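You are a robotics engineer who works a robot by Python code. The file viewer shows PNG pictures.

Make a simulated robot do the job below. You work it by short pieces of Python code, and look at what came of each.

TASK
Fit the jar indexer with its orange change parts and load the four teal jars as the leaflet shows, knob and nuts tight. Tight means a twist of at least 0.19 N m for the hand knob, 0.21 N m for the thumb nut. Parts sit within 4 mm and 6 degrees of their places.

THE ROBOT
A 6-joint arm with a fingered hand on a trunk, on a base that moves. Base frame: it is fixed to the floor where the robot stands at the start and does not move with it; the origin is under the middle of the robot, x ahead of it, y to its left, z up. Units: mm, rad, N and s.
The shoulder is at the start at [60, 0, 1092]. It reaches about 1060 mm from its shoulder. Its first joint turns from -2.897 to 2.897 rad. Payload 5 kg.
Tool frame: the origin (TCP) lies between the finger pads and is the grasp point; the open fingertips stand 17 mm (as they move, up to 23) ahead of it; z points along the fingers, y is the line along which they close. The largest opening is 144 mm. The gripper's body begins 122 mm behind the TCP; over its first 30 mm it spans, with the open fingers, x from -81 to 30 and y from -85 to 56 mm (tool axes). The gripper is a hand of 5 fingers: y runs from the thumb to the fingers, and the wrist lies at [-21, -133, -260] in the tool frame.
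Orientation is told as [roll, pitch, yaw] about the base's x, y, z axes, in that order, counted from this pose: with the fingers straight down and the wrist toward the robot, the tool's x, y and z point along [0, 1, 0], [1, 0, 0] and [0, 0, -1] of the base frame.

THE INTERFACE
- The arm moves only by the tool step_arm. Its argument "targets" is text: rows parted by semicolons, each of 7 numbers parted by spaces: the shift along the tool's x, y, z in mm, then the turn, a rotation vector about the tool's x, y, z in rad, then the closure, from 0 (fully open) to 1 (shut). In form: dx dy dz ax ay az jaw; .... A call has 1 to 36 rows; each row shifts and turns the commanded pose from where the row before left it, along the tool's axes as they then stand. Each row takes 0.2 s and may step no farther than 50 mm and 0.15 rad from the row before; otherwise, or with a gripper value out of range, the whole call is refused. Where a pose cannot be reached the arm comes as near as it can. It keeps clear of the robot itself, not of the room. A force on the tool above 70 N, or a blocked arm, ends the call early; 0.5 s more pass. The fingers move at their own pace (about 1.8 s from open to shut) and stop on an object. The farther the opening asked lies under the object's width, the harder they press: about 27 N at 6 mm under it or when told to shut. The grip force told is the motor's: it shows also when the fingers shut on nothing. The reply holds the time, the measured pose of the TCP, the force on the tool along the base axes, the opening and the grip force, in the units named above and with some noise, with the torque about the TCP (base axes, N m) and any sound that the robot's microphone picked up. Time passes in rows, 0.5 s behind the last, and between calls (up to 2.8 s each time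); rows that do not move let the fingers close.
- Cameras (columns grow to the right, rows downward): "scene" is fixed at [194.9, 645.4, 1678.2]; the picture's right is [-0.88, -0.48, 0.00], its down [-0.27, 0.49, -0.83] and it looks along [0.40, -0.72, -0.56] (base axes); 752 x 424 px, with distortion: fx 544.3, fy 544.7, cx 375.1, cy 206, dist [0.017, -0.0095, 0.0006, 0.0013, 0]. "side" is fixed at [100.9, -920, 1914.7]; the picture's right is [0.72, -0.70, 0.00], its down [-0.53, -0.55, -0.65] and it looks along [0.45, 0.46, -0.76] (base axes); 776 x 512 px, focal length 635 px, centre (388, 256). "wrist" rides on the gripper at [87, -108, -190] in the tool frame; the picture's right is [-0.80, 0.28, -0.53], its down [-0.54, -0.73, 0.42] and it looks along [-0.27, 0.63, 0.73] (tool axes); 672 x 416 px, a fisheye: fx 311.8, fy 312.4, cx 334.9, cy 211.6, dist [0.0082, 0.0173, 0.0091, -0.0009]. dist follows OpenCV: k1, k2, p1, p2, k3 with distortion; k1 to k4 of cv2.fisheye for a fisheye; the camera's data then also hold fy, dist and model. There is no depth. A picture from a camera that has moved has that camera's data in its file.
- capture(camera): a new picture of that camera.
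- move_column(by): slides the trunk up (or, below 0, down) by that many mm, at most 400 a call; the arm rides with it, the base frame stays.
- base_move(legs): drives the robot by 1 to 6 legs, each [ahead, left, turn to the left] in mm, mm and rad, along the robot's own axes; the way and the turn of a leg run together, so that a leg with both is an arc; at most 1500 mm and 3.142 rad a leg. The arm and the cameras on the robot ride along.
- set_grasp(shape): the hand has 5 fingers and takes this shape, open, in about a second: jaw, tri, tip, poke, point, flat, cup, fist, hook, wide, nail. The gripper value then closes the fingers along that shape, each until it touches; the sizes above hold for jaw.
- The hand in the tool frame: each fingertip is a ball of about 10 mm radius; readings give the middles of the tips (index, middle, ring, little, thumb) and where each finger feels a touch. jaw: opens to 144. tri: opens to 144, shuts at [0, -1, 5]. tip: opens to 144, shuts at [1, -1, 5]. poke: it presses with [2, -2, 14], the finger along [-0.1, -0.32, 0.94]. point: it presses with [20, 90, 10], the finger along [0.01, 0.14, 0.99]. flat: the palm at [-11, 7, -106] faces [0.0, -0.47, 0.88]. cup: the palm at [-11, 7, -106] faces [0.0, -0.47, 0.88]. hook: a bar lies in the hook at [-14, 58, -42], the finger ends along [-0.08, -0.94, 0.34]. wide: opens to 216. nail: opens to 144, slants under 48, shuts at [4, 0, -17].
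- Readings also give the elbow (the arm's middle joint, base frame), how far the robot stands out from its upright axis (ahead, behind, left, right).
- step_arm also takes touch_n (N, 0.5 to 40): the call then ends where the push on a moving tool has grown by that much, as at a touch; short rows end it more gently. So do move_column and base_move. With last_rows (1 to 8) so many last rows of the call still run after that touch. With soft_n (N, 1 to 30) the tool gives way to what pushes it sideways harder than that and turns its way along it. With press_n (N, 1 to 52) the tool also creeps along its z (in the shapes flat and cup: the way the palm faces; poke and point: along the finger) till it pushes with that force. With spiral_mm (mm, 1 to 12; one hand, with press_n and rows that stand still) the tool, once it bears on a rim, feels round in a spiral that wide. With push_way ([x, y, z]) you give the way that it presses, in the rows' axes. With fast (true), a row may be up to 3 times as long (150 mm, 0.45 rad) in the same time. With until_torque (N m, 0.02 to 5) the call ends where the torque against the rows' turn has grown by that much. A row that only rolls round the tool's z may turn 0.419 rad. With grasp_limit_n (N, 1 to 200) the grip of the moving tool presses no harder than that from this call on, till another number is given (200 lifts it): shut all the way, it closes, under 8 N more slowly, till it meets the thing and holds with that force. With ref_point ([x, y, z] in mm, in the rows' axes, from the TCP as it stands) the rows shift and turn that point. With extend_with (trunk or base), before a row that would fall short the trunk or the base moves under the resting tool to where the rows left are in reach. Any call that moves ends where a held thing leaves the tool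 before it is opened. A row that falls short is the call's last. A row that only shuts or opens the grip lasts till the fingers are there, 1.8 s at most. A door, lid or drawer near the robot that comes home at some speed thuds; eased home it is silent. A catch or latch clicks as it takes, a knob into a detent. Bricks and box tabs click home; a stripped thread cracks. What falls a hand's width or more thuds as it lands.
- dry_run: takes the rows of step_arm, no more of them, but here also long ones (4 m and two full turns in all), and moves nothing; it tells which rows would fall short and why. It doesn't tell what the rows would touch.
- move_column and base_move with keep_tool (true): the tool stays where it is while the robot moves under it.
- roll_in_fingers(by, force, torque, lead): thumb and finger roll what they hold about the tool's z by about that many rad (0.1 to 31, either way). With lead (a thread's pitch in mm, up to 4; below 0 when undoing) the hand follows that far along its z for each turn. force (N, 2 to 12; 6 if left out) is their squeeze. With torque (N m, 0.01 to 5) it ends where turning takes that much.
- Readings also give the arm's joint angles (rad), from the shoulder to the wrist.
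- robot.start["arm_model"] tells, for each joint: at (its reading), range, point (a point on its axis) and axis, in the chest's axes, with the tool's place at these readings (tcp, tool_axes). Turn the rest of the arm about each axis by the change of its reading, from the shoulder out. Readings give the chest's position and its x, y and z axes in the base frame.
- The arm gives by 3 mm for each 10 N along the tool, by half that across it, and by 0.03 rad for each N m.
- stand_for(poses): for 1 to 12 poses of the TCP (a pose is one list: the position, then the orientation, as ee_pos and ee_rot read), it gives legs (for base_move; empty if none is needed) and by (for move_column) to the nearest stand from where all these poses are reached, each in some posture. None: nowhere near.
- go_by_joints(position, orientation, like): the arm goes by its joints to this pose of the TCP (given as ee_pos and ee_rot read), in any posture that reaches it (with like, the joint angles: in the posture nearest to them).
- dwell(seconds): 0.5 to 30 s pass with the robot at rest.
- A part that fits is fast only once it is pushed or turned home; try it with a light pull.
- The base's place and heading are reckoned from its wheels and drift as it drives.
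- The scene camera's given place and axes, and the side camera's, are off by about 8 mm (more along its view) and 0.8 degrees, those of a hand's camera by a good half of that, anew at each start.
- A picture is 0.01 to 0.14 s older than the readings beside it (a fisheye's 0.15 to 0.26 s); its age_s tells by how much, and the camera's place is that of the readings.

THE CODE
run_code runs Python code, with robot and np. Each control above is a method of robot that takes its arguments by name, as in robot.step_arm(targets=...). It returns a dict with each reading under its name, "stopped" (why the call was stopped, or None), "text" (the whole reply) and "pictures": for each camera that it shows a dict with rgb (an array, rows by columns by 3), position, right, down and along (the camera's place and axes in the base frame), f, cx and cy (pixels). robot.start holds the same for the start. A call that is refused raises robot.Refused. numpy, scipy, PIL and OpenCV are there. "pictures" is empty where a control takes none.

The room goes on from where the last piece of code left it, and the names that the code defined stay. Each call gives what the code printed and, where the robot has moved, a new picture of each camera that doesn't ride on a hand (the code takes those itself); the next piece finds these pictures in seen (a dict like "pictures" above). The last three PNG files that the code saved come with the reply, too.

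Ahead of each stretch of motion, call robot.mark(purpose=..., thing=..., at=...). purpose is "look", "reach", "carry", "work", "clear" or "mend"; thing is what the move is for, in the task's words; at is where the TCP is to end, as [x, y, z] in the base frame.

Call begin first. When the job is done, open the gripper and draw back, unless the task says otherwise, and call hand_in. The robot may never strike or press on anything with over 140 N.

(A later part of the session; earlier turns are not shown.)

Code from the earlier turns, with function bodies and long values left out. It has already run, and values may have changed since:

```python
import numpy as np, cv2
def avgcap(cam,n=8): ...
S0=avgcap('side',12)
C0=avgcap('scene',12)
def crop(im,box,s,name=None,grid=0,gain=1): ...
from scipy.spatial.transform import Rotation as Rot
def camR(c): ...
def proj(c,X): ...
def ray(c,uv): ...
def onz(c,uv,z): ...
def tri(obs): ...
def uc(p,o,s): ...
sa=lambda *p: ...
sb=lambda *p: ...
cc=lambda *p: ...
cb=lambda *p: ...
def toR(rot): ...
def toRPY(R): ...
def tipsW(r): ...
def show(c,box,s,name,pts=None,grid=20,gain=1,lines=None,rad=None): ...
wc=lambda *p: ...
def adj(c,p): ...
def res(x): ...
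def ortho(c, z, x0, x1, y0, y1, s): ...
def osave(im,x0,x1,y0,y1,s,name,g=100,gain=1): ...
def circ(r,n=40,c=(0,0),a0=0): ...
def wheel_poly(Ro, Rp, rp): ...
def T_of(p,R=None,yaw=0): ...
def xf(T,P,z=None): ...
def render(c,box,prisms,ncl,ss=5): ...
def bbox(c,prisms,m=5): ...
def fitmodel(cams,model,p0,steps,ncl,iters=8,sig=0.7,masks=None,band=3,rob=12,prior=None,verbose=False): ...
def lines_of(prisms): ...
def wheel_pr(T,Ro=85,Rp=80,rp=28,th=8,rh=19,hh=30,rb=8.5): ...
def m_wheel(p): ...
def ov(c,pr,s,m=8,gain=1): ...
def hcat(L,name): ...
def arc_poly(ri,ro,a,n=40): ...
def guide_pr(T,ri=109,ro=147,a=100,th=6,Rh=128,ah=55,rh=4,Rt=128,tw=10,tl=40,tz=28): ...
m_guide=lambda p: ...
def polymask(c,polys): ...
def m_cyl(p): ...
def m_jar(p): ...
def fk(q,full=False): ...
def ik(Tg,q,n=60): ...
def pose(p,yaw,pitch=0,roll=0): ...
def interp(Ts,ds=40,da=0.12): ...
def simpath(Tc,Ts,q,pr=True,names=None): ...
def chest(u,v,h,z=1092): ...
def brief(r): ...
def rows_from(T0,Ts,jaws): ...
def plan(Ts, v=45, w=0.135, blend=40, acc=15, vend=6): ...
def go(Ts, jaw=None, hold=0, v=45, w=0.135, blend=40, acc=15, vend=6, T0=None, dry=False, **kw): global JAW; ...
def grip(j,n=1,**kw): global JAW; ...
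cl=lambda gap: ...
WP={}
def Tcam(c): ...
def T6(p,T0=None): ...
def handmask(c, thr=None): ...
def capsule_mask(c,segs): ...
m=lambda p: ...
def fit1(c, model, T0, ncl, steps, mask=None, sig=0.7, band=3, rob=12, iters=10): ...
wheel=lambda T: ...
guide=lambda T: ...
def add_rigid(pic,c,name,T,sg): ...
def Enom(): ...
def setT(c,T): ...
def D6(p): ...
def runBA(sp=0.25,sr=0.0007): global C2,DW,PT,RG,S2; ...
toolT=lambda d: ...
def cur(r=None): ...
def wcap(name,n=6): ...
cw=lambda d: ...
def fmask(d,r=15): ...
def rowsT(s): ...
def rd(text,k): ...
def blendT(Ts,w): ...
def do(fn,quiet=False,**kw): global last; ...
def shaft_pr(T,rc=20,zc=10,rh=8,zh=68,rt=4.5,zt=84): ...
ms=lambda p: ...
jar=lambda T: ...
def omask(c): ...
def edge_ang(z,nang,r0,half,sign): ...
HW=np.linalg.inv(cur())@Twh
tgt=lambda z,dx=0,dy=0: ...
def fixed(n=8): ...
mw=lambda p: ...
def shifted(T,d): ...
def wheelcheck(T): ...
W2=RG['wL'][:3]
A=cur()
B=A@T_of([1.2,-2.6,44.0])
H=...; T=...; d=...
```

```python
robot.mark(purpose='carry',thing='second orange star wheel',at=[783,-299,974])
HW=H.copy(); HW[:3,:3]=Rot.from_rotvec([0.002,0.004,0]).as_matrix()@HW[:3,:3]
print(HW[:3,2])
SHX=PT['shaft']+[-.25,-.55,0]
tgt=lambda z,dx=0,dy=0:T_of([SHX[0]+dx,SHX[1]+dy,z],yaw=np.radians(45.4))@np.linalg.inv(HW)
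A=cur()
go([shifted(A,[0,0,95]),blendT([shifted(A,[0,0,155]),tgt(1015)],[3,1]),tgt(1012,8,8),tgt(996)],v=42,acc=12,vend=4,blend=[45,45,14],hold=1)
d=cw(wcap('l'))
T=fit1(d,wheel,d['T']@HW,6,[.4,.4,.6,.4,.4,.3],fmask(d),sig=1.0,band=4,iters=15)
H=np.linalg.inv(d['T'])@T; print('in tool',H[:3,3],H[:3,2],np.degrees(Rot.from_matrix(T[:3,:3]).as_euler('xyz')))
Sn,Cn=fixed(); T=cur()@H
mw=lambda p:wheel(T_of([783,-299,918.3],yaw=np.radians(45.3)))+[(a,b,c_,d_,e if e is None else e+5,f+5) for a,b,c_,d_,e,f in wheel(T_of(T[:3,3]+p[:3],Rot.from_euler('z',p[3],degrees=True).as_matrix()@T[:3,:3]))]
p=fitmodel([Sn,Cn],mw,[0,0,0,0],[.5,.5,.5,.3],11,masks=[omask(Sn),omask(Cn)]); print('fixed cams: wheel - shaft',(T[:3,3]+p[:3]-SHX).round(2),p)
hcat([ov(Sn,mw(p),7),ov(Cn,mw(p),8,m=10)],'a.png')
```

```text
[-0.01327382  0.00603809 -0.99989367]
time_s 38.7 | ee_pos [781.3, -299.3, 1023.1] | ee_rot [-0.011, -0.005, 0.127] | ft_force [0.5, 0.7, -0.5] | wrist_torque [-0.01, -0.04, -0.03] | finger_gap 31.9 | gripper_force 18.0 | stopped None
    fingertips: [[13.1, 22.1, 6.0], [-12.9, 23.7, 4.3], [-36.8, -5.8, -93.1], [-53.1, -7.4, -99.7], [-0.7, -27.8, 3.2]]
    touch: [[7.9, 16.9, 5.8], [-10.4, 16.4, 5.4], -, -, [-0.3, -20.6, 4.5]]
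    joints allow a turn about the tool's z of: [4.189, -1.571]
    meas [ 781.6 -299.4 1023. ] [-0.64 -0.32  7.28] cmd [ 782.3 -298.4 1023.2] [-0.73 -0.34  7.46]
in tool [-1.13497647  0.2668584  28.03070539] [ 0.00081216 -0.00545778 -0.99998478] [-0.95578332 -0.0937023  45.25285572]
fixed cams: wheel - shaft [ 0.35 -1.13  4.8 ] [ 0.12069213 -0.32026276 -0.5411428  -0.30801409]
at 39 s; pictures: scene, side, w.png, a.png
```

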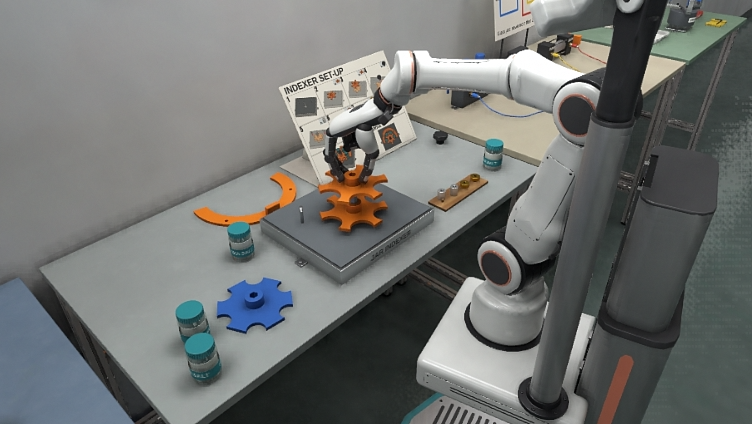

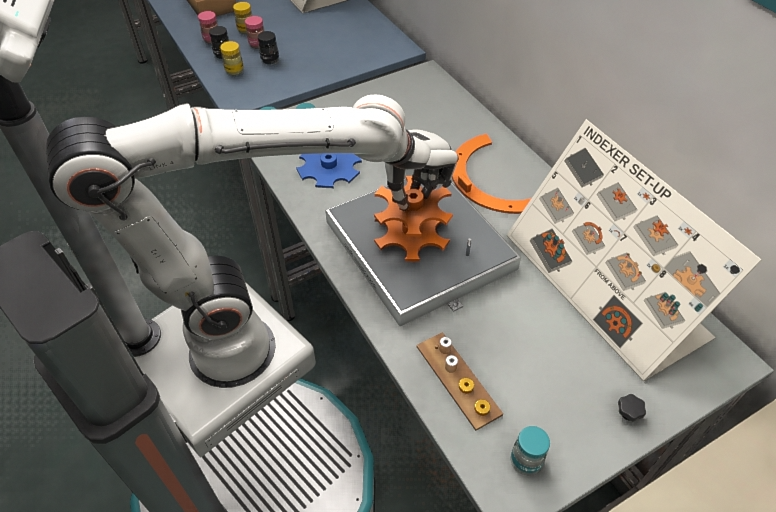

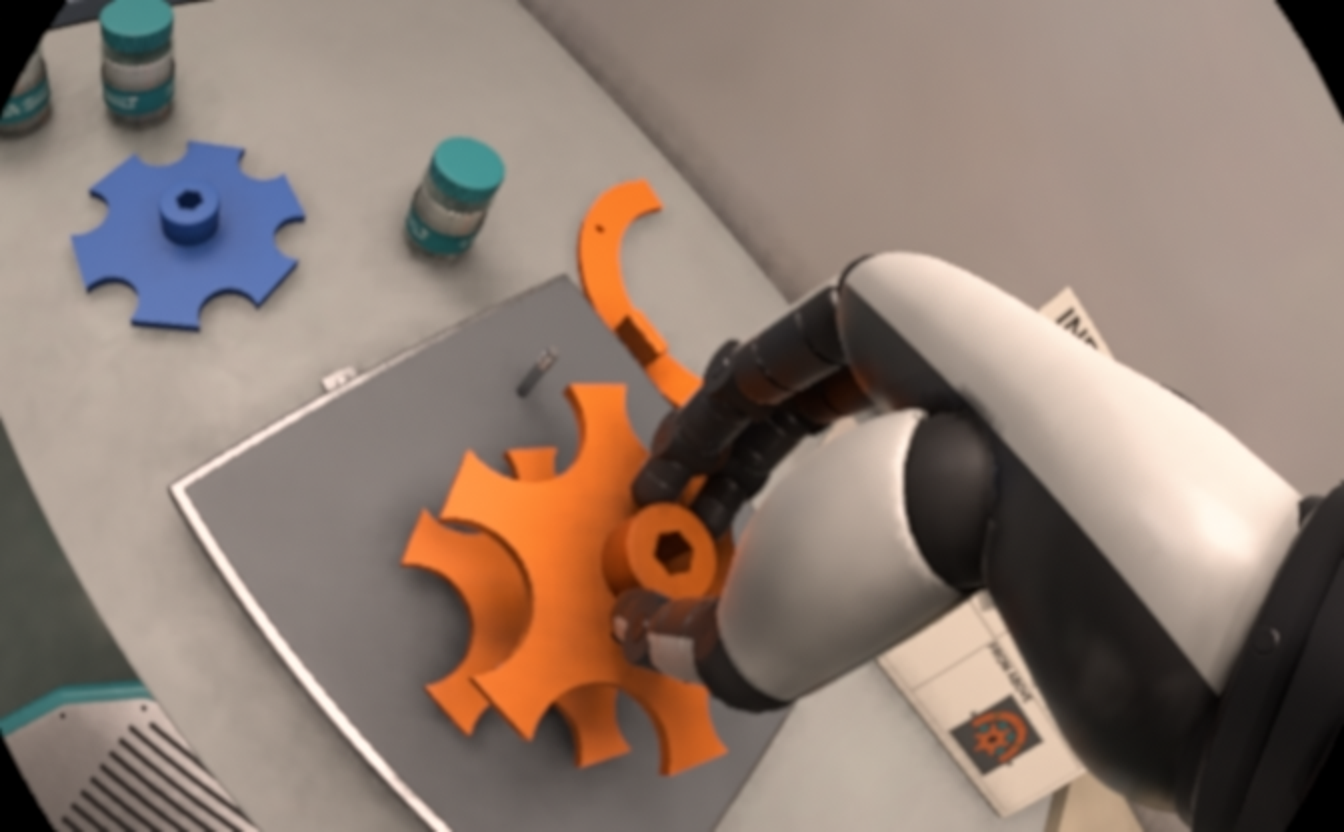

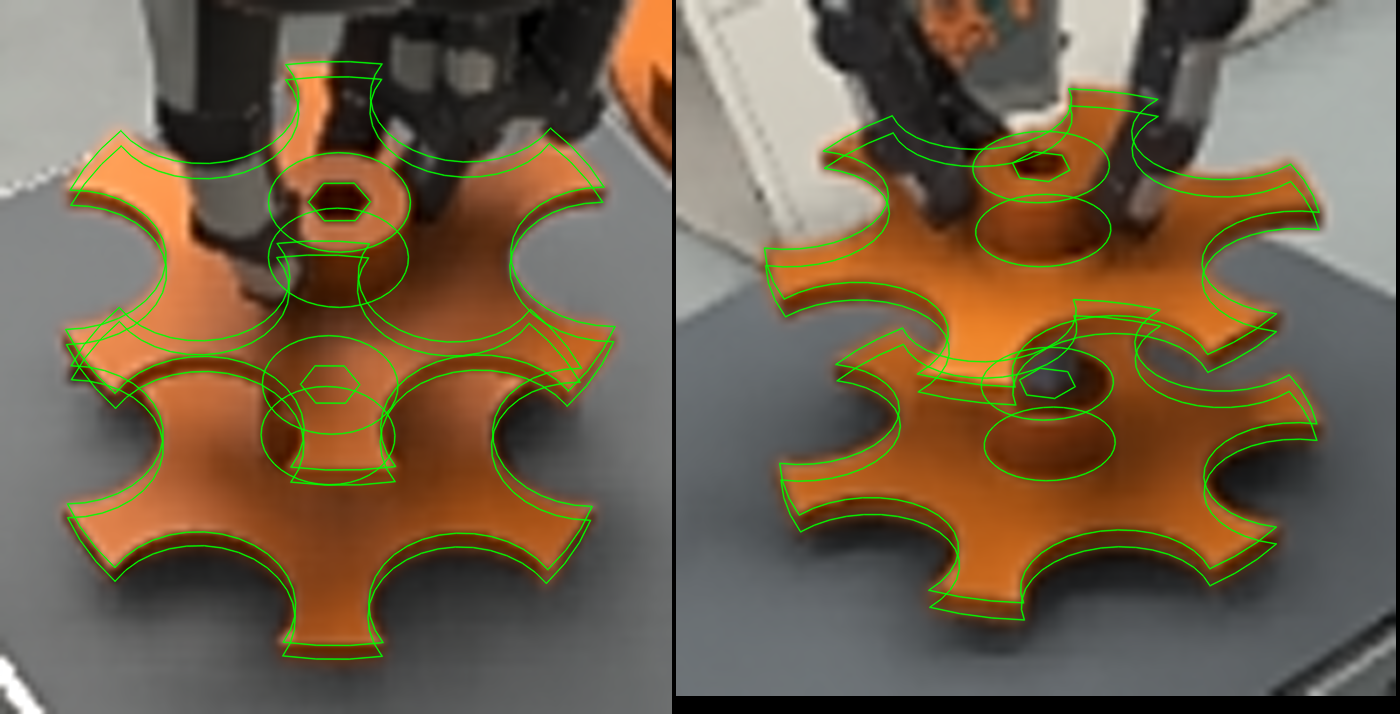

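```python
Tw0=T_of(T[:3,3]+p[:3],T[:3,:3]); HW=np.linalg.inv(cur())@Tw0
tg=lambda z:T_of([SHX[0],SHX[1],z],Rot.from_euler('xyz',[-.25,0,45.6],degrees=True).as_matrix())@np.linalg.inv(HW)
go([tg(989),tg(942)],v=5,acc=3,vend=3,blend=2,touch_n=8)
def wheels2(T):
    Sn,Cn=fixed()
    mw=lambda p:wheel(T_of([783,-299,918.3],yaw=np.radians(45.3)))+[(a,b,c_,d_,e if e is None else e+5,f+5) for a,b,c_,d_,e,f in wheel(T_of(T[:3,3]+p[:3],Rot.from_euler('z',p[3],degrees=True).as_matrix()@T[:3,:3]))]
    p=fitmodel([Sn,Cn],mw,[0,0,0,0],[.5,.5,.5,.3],11,masks=[omask(Sn),omask(Cn)]); print('fixed cams: wheel',(T[:3,3]+p[:3]).round(2),np.degrees(Rot.from_matrix(T[:3,:3]).as_euler('xyz'))[2]+p[3])
    hcat([ov(Sn,mw(p),7),ov(Cn,mw(p),8,m=10)],'a.png')
wheels2(cur()@HW); wcap('m');
```

```text
time_s 41.7 | ee_pos [782.7, -297.9, 976.0] | ee_rot [-0.004, -0.001, 0.136] | ft_force [-0.9, -1.0, 1.4] | wrist_torque [0.01, 0.02, -0.03] | finger_gap 30.7 | gripper_force 19.2 | stopped stopped in row 12: the force on the tool changed by as much as was asked; the commanded pose now lies on the row's line, as far along as the tool got
    fingertips: [[11.1, 23.3, 5.9], [-12.2, 24.1, 4.8], [-36.8, -5.8, -93.1], [-53.1, -7.4, -99.7], [0.2, -29.5, 4.7]]
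    touch: [[7.6, 17.3, 6.0], [-8.5, 16.8, 5.8], -, -, [0.3, -21.4, 3.4]]
    joints allow a turn about the tool's z of: [0.175, -1.571]
    stopped in row 12: the force on the tool changed by as much as was asked; the commanded pose now lies on the row's line, as far along as the tool got
    meas [ 782.4 -297.4  976.2] [-0.22 -0.1   7.83] cmd [ 782.4 -297.4  976.2] [-0.22 -0.1   7.83]
fixed cams: wheel [ 783.1  -298.82  948.06] 45.444744313208396
at 42 s; pictures: scene, side, a.png, w.png
```

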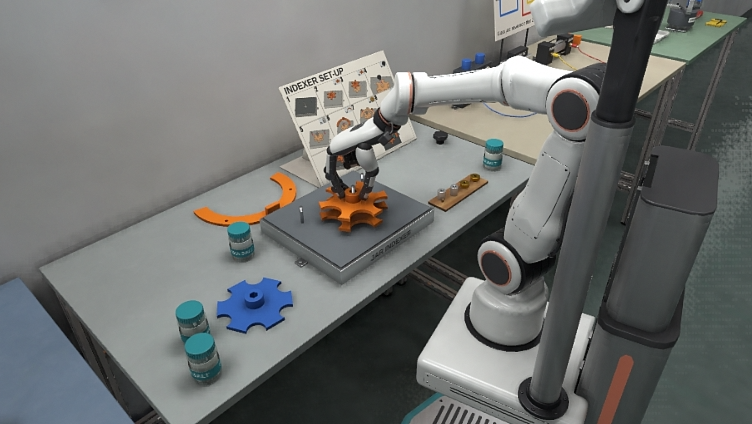

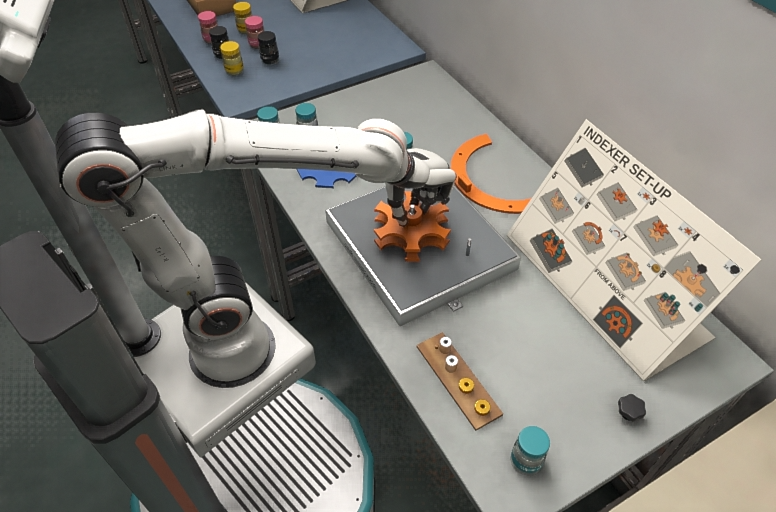

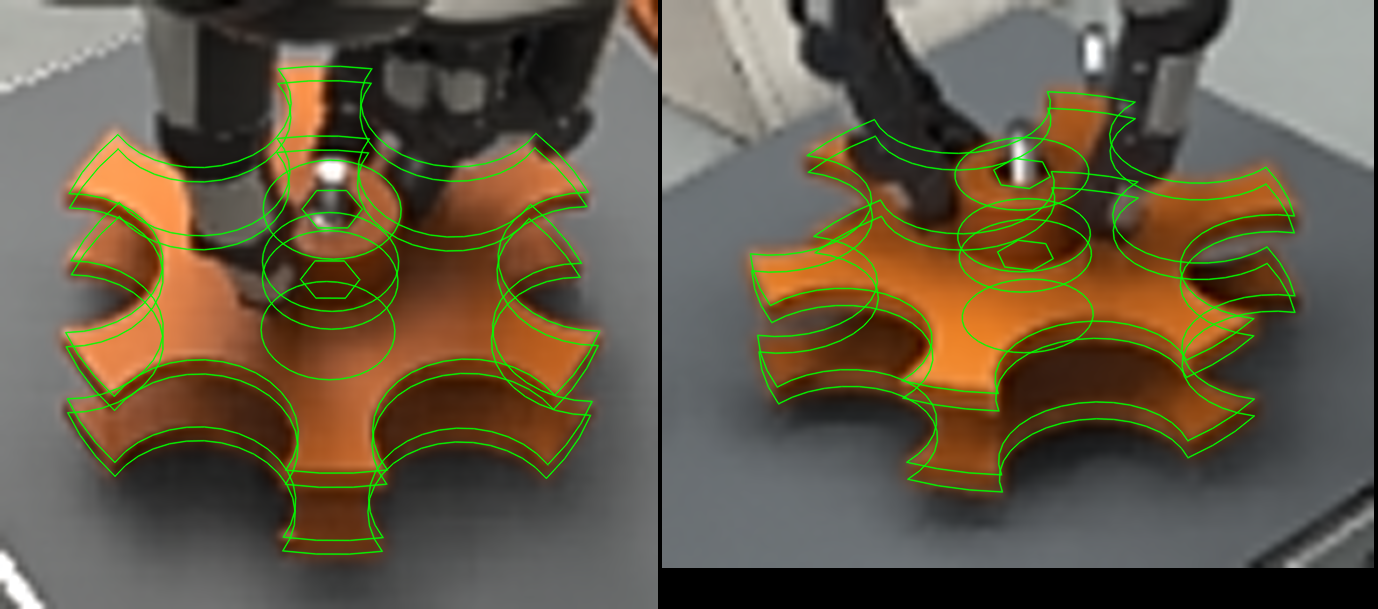

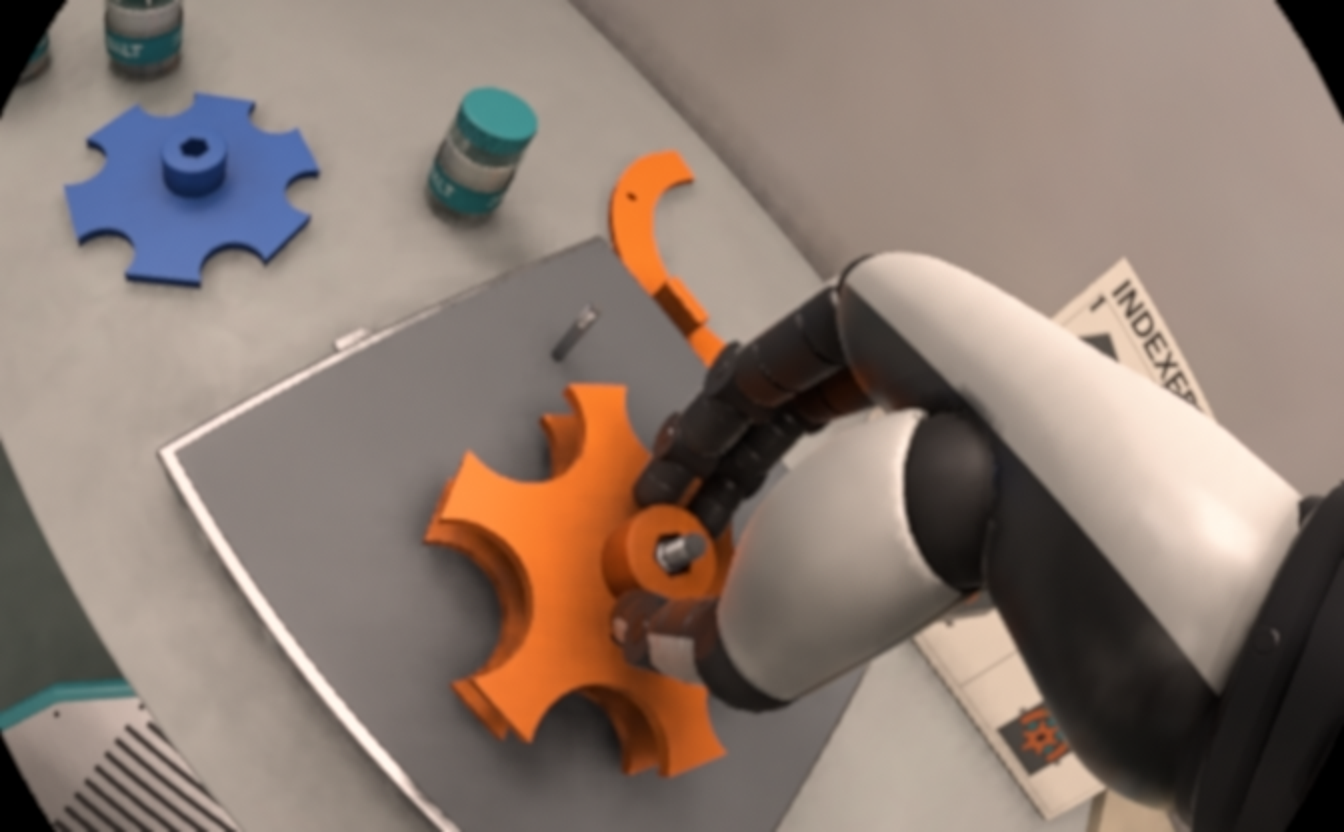

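```python
def star(Rm,a,n=60):
    t=np.arange(n)*2*np.pi/n; r=Rm+a*np.cos(6*t); return np.c_[r*np.cos(t),r*np.sin(t)]
def knob_pr(T,Rm=23,a=1.5,z1=15,z2=28,rb=12): return [(T,circ(rb),0,z1,1,1),(T,star(Rm,a),z1,z2,2,3)]
mkn=lambda p:knob_pr(T_of(p[:3],yaw=np.radians(p[3])),*p[4:])
Sk=dict(S2); Sk['rgb']=S0['rgb']; Ck=dict(C2); Ck['rgb']=C0['rgb']
b=(740,820,-885,-805,8); im=osave(ortho(Sk,887,*b),*b,None,g=10,gain=1.8)
mk_=polymask(Ck,[[(400,116.5),(470,137.5),(470,100),(400,100)]])
for y0 in(0,20,40):
    pk=fitmodel([Sk,Ck],mkn,[780,-843.5,861.3,y0,23,1.5,15,28,12],[.4,.4,0,2,.3,.3,.6,.6,.4],4,iters=15,masks=[None,mk_],rob=20); print(pk.round(2))
hcat([im,ov(Sk,mkn(pk),12,gain=1.6),ov(Ck,mkn(pk),14,gain=1.6)],'a.png')
hcat([crop(WP['e']['rgb'],(475,315,525,370),10,None,5,gain=1.6),crop(WP['f']['rgb'],(460,370,505,415),10,None,5,gain=1.6)],'b.png')
```

```text
[ 780.77 -844.32  861.3     6.6    22.03   -1.69   16.8    29.43   13.16]
[ 780.77 -844.32  861.3    36.69   22.04    1.7    16.96   29.43   13.31]
[ 780.82 -844.31  861.3    36.89   22.02    1.74   16.94   29.36   13.61]
at 42 s; pictures: a.png, b.png
```

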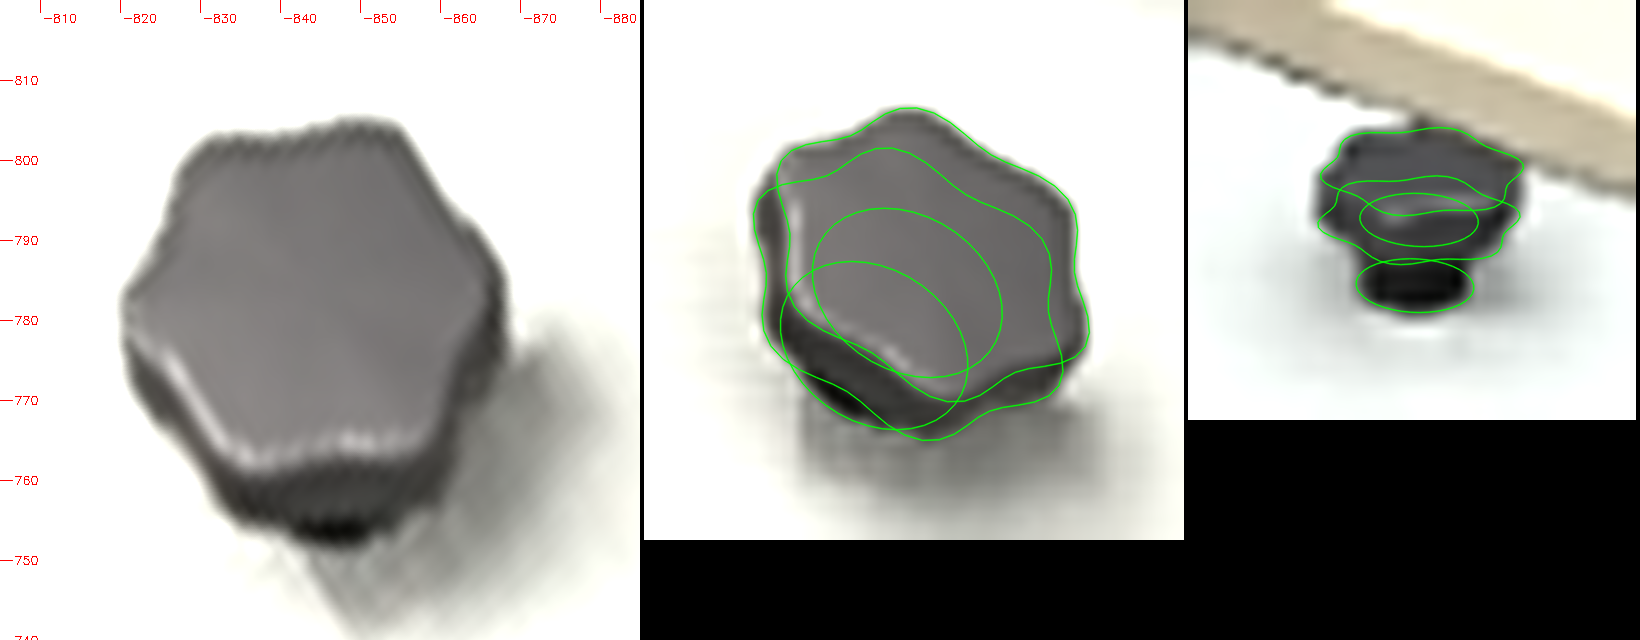

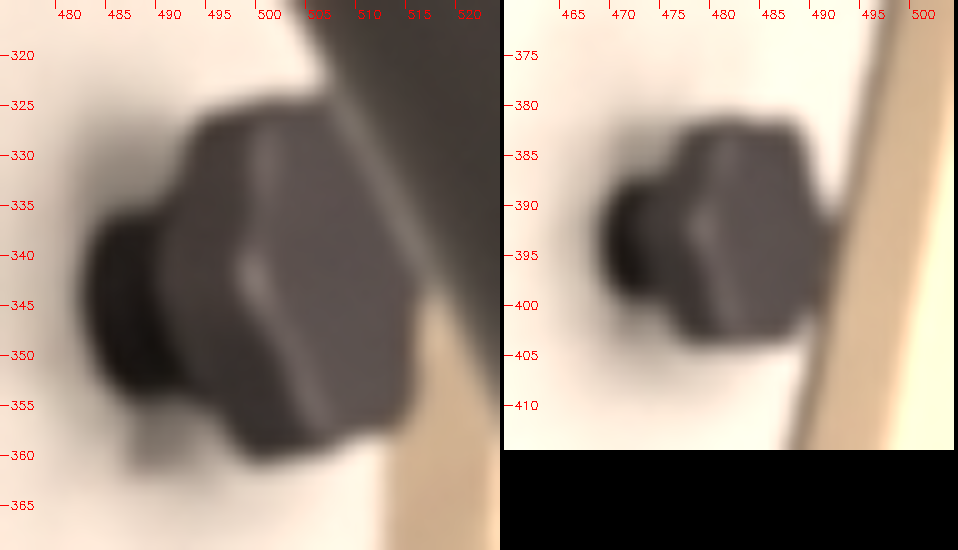

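```python
robot.mark(purpose='clear',thing='second orange star wheel',at=[782,-298,1030])
grip(cl(64))
A=cur(); KN=np.array([780.8,-844.3,861.3])
robot.mark(purpose='reach',thing='hand knob',at=[781,-844,890])
go([shifted(A,[0,0,70]),pose([765,-700,1030],-40),pose([775,-838,975],-53.3)],v=45,blend=[30,80])
do('set_grasp',shape='tip'); JAW=0
wheels2(T_of([783,-299,947],yaw=np.radians(45.3)))
d=cw(wcap('n'))
KD=(22,1.7,17,29.4,12.5); knob=lambda T:knob_pr(T,*KD)
T=fit1(d,knob,T_of(KN,yaw=np.radians(36.7)),4,[.4,.4,0,0,0,1.5],fmask(d),sig=1.0,band=4,iters=15,rob=20)
print(T[:3,3],np.degrees(Rot.from_matrix(T[:3,:3]).as_euler('xyz')))
hcat([ov(d,knob(T),8,gain=1.5)],'b.png')
```

```text
time_s 43.4 | ee_pos [782.6, -295.8, 975.1] | ee_rot [-0.004, -0.001, 0.136] | ft_force [-0.3, -0.1, -0.3] | wrist_torque [0.04, -0.01, -0.03] | finger_gap 64.7 | gripper_force 0.1 | stopped None
    mean force: [0.15, -0.29, 0.36]
    fingertips: [[11.8, 42.0, 6.7], [-12.0, 42.8, 4.5], [-35.2, -10.2, -81.5], [-51.7, -11.1, -89.1], [0.1, -44.1, 3.6]]
    joints allow a turn about the tool's z of: [0.175, -1.571]
    meas [ 782.7 -296.3  975. ] [-0.19 -0.08  7.78] cmd [ 782.5 -297.1  975.9] [-0.21 -0.09  7.82]
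time_s 47.9 | ee_pos [774.8, -838.6, 974.3] | ee_rot [0.001, 0.0, -0.928] | ft_force [0.8, -0.9, 0.5] | wrist_torque [0.01, 0.0, -0.02] | finger_gap 64.5 | gripper_force 0.0 | stopped None
    fingertips: [[11.8, 42.0, 6.7], [-12.0, 42.8, 4.5], [-35.0, -9.5, -78.1], [-51.9, -11.7, -87.4], [0.1, -44.1, 3.6]]
    joints allow a turn about the tool's z of: [1.396, -1.047]
    meas [ 773.9 -838.4  974.7] [  0.02  -0.01 -53.21] cmd [ 774.7 -838.1  974.9] [  0.01  -0.   -53.28]
time_s 48.8 | ee_pos [774.8, -838.7, 974.0] | ee_rot [-0.001, 0.0, -0.93] | ft_force [-0.4, -0.1, 0.3] | wrist_torque [0.02, -0.02, -0.01] | finger_gap 139.3 | gripper_force 0.1 | stopped None
    fingertips: [[0.4, 78.1, 4.7], [-12.8, -5.2, -63.0], [-35.0, -9.5, -78.1], [-51.9, -11.7, -87.4], [0.2, -82.1, 3.1]]
    meas [ 773.9 -838.4  974.4] [ -0.04   0.01 -53.28] cmd [ 774.5 -838.2  974.8] [ -0.01   0.   -53.28]
fixed cams: wheel [ 783.12 -298.85  948.44] 45.566867070215764
[ 781.98124856 -844.070453    861.34689038] [ 0.          0.         37.20645182]
at 49 s; pictures: scene, side, a.png, w.png, b.png
```

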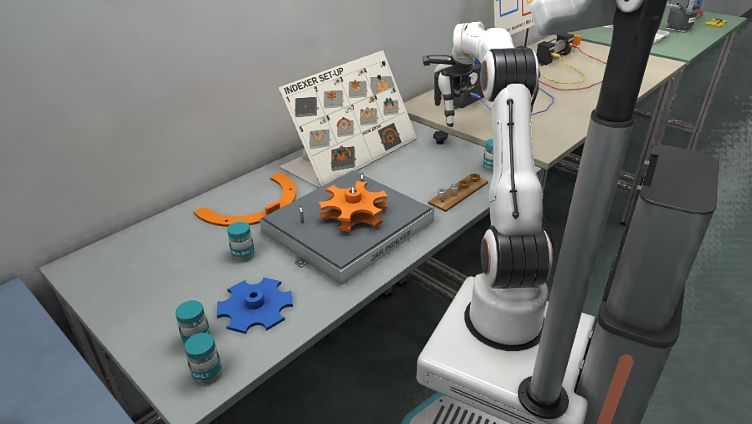

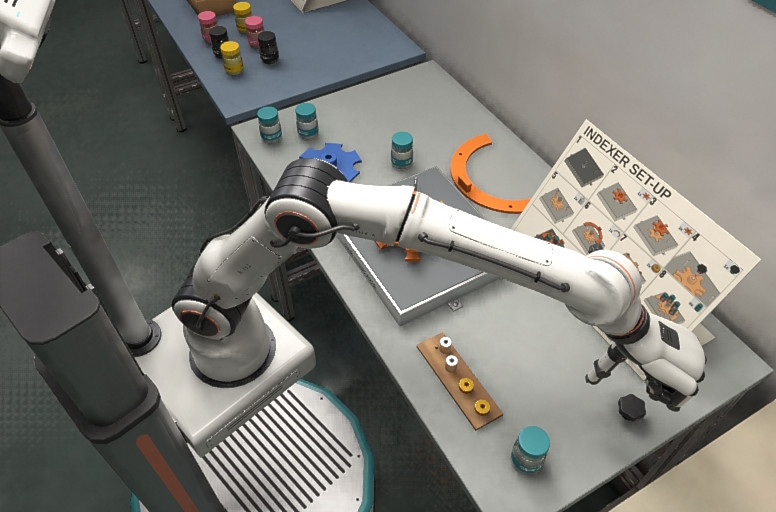

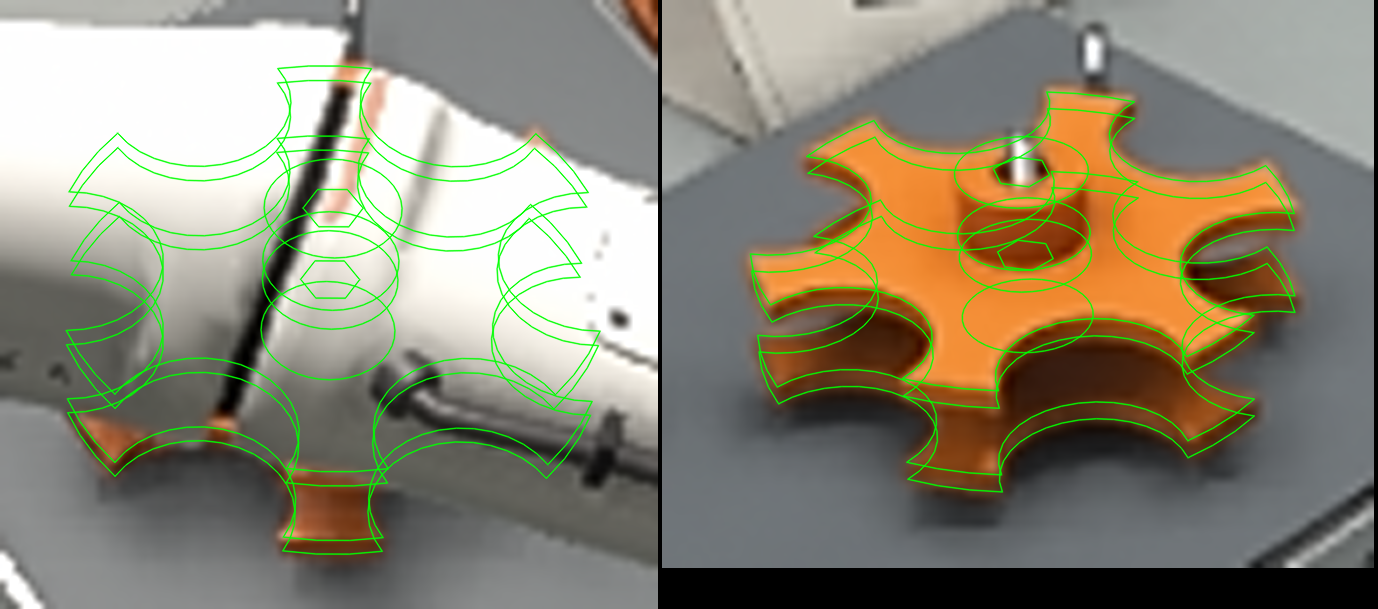

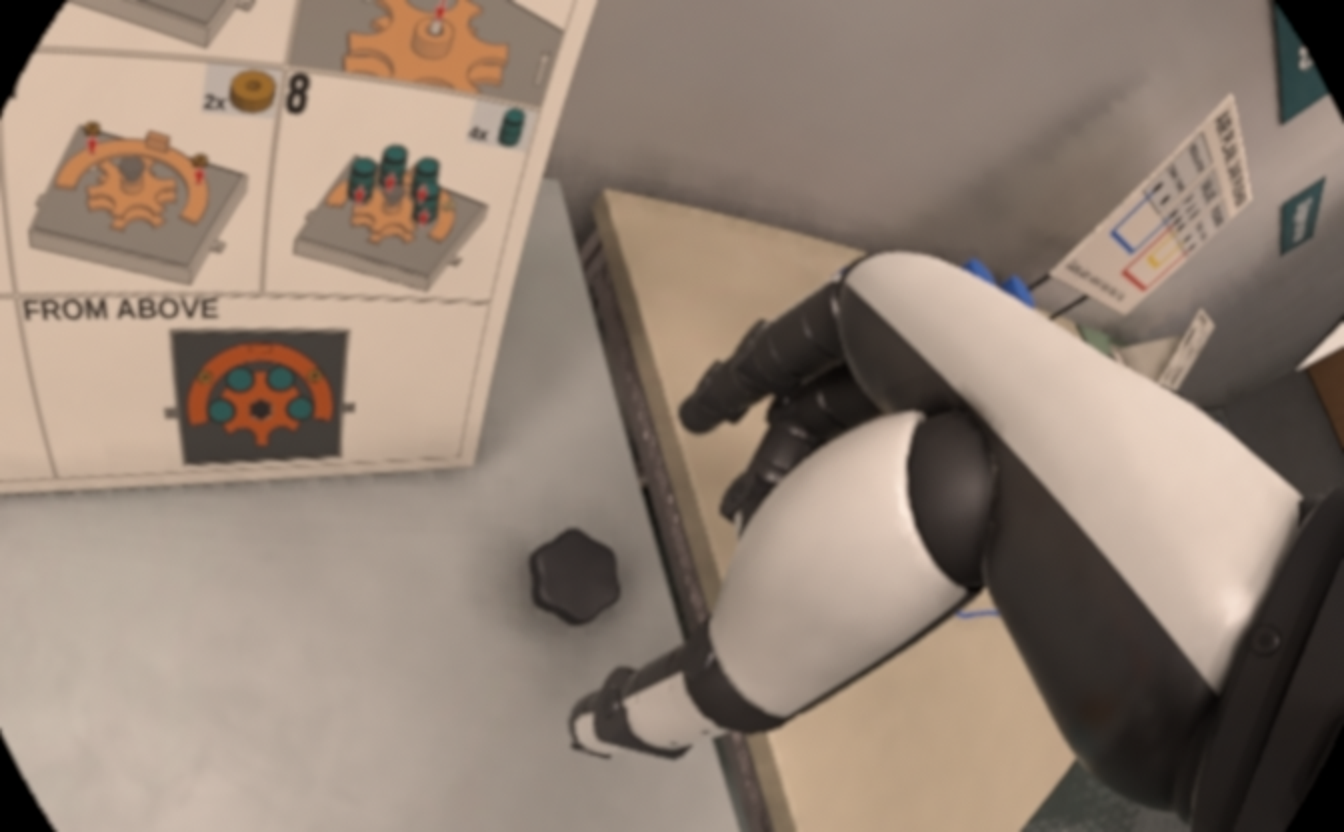

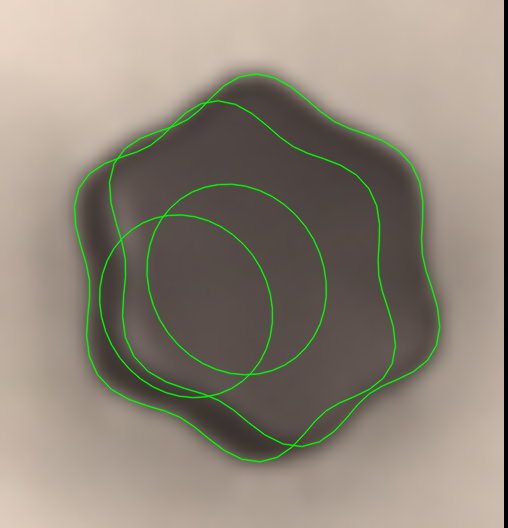

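```python
Hk=np.linalg.inv(d['T'])@T; Tk=cur()@Hk; print(Tk[:3,3])
B=pose([Tk[0,3],Tk[1,3],889],-53)@T_of([0,1.3,0])
go([shifted(B,[0,0,40]),B],jaw=[cl(70),cl(62)],v=22,acc=10,vend=4,blend=20,hold=1)
d=cw(wcap('o'))
def fmask2(d,r=15):
    t=proj(d,xf(d['T'],d['tips'])); k=proj(d,xf(d['T'],d['tips'][0]+[0,14,-30]))[0]
    return handmask(d)&capsule_mask(d,[(t[0],k,r),(k,(420,160),r+4),(t[1],(420,190),r+1),(t[4],(360,335),r+5)])
T=fit1(d,knob,T,4,[.4,.4,0,0,0,1.5],fmask2(d),sig=1.0,band=4,iters=15,rob=20)
Hk=np.linalg.inv(d['T'])@T; print('in tool',Hk[:3,3])
hcat([ov(d,knob(T),8,m=25,gain=1.5)],'b.png')
if np.abs(Hk[:2,3]-[0,-1.3]).max()<2.5:
    grip(cl(30),2,grasp_limit_n=14); wcap('p')
```

```text
[ 783.47776777 -844.07336887  861.35125586]
time_s 50.7 | ee_pos [782.5, -844.8, 888.0] | ee_rot [0.001, 0.0, -0.928] | ft_force [0.1, -0.1, -0.5] | wrist_torque [0.02, 0.03, -0.02] | finger_gap 59.9 | gripper_force 0.0 | stopped None
    fingertips: [[1.4, 36.9, 5.7], [-13.0, -5.3, -67.1], [-35.0, -9.5, -78.1], [-50.4, -11.9, -88.0], [-0.7, -40.7, 3.9]]
    joints allow a turn about the tool's z of: [1.571, -1.222]
    meas [ 782.5 -844.4  887.5] [  0.02   0.04 -53.23] cmd [ 783.8 -844.9  888.6] [  0.     0.01 -53.06]
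in tool [-0.18039899 -0.09290098 25.65921419]
time_s 52.2 | ee_pos [782.5, -844.9, 888.1] | ee_rot [0.001, 0.0, -0.928] | ft_force [-0.3, -0.3, -0.4] | wrist_torque [0.01, -0.03, 0.02] | finger_gap 41.5 | gripper_force 13.9 | stopped None
    mean force: [0.32, -0.23, 0.19]
    fingertips: [[0.3, 28.8, 5.8], [-11.6, -4.9, -78.5], [-35.6, -9.5, -88.4], [-50.8, -9.8, -96.8], [0.1, -32.9, 4.5]]
    touch: [[0.0, 22.1, 5.9], -, -, -, [-1.3, -23.3, 5.1]]
    joints allow a turn about the tool's z of: [1.571, -1.222]
    meas [ 782.5 -844.5  887.6] [  0.02   0.04 -53.23] cmd [ 783.5 -844.8  888.4] [  0.01   0.02 -53.1 ]
at 52 s; pictures: scene, side, b.png, w.png
```

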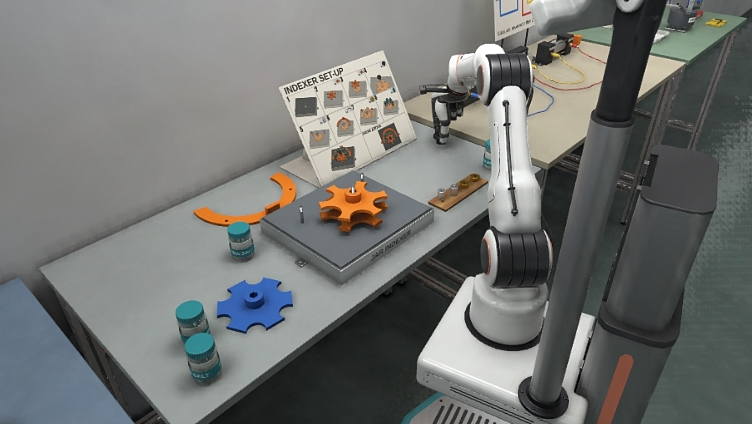

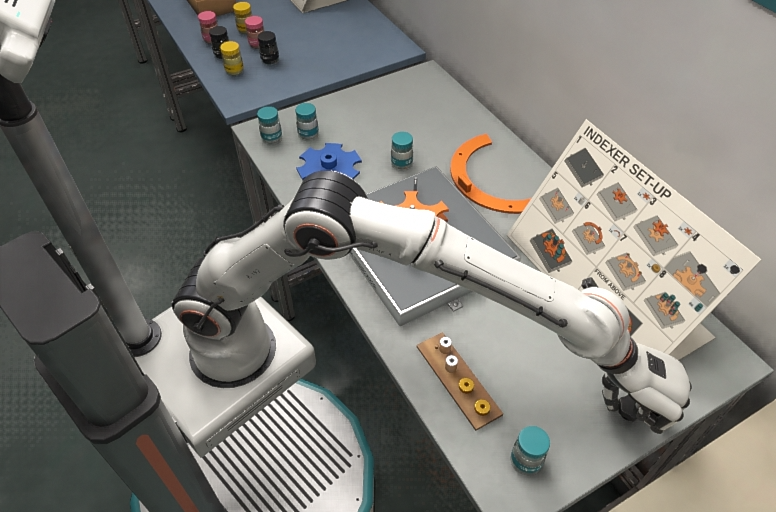

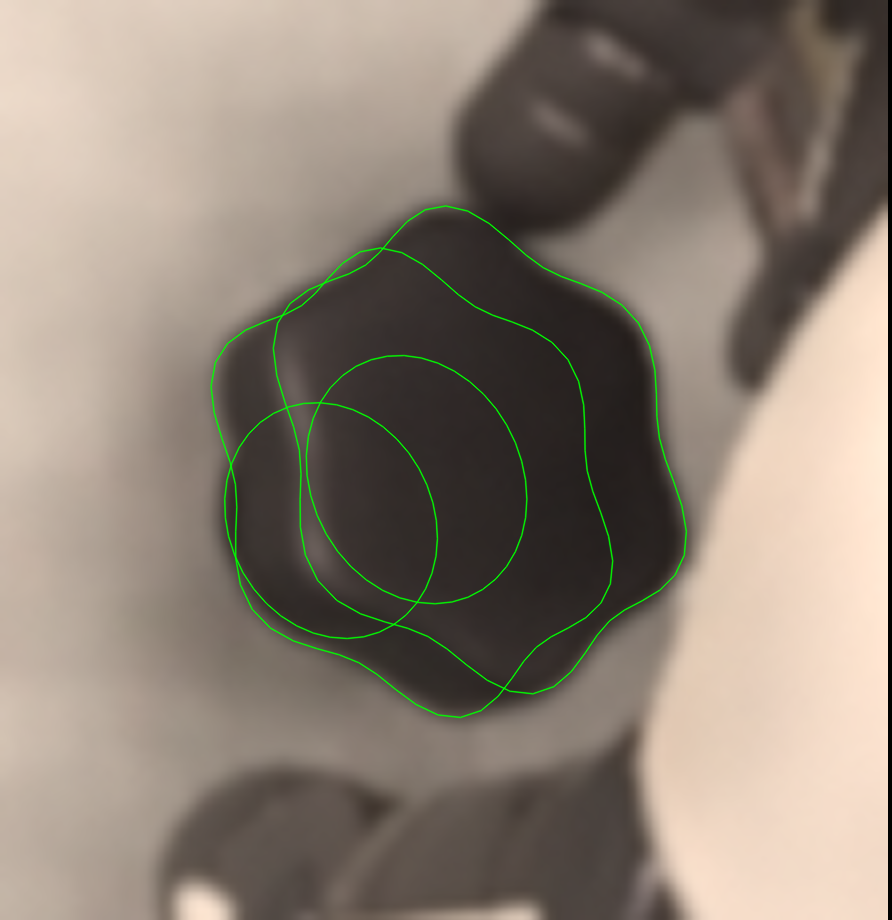

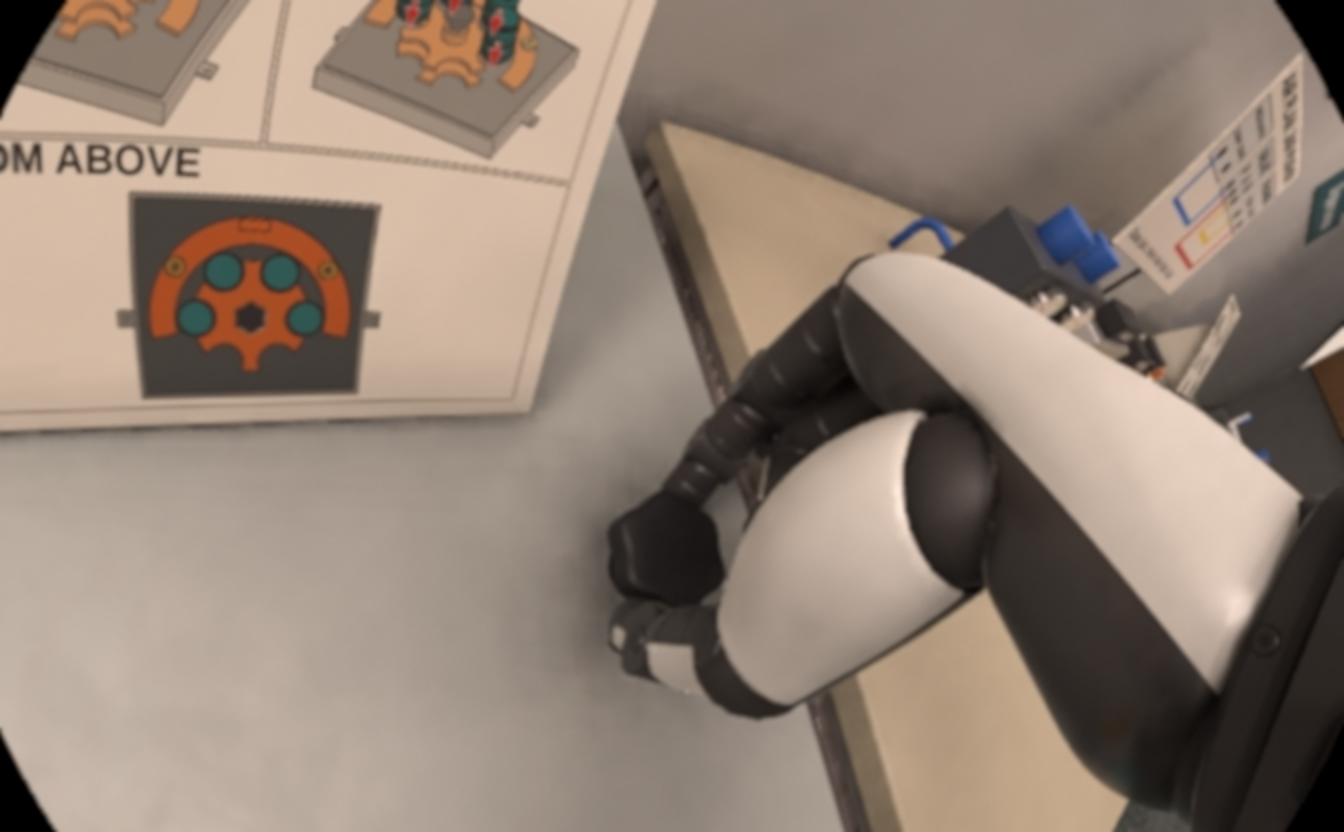

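```python
robot.mark(purpose='carry',thing='hand knob',at=[783,-299,1012])
SHX=np.array([783.0,-298.8,989.8])
Hk[:3,3]=[-0.4,-0.4,25.7]
A=cur(); B=pose([0,0,0],0); B[:3,3]=SHX+[0,0,7]-B[:3,:3]@Hk[:3,3]
go([shifted(A,[0,0,90]),pose([770,-700,1040],-38),shifted(B,[0,-10,22]),B],v=45,acc=13,vend=4,blend=[40,70,16],hold=1)
d=cw(wcap('q'))
T=fit1(d,knob,d['T']@Hk,4,[.4,.4,0,0,0,1.5],fmask2(d),sig=1.0,band=4,iters=15,rob=20)
Hq=np.linalg.inv(d['T'])@T; print('in tool',Hq[:3,3],Hq[:3,2])
Sn,Cn=fixed(); Tn=cur()@Hq; print('knob - shaft',Tn[:3,3]-SHX)
thr=[(T_of(SHX),circ(4.6,16),-12,0,1,1)]
hcat([ov(d,knob(T),7,m=15,gain=1.8),ov(Sn,knob(Tn)+thr,12,gain=1.8),ov(Cn,knob(Tn)+thr,14,gain=1.8)],'b.png')
hcat([crop(Sn['rgb'],bbox(Sn,knob(Tn)+thr,8),12,gain=1.8),crop(Cn['rgb'],bbox(Cn,knob(Tn)+thr,8),14,gain=1.8)],'a.png')
```

```text
time_s 57.1 | ee_pos [783.0, -300.0, 1023.0] | ee_rot [0.005, 0.005, -0.003] | ft_force [-0.6, 0.1, 0.0] | wrist_torque [-0.01, 0.0, 0.02] | finger_gap 39.8 | gripper_force 13.5 | stopped None
    fingertips: [[-0.2, 28.5, 4.7], [-11.1, -2.7, -82.9], [-36.0, -5.7, -94.0], [-52.7, -7.6, -100.1], [-0.3, -31.0, 4.3]]
    touch: [[0.9, 23.7, 5.7], -, -, -, [-0.6, -23.2, 5.2]]
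    joints allow a turn about the tool's z of: [4.189, -1.745]
    meas [ 782.2 -299.7 1023.6] [ 0.29  0.28 -0.15] cmd [ 783.1 -298.7 1022.8] [ 0.07  0.07 -0.04]
in tool [ 0.25250043 -0.3675208  25.9103609 ] [-0.00050472 -0.00170409 -0.99999842]
knob - shaft [-0.28083674  0.35863778  7.06152017]
at 57 s; pictures: scene, side, w.png, b.png, a.png
```

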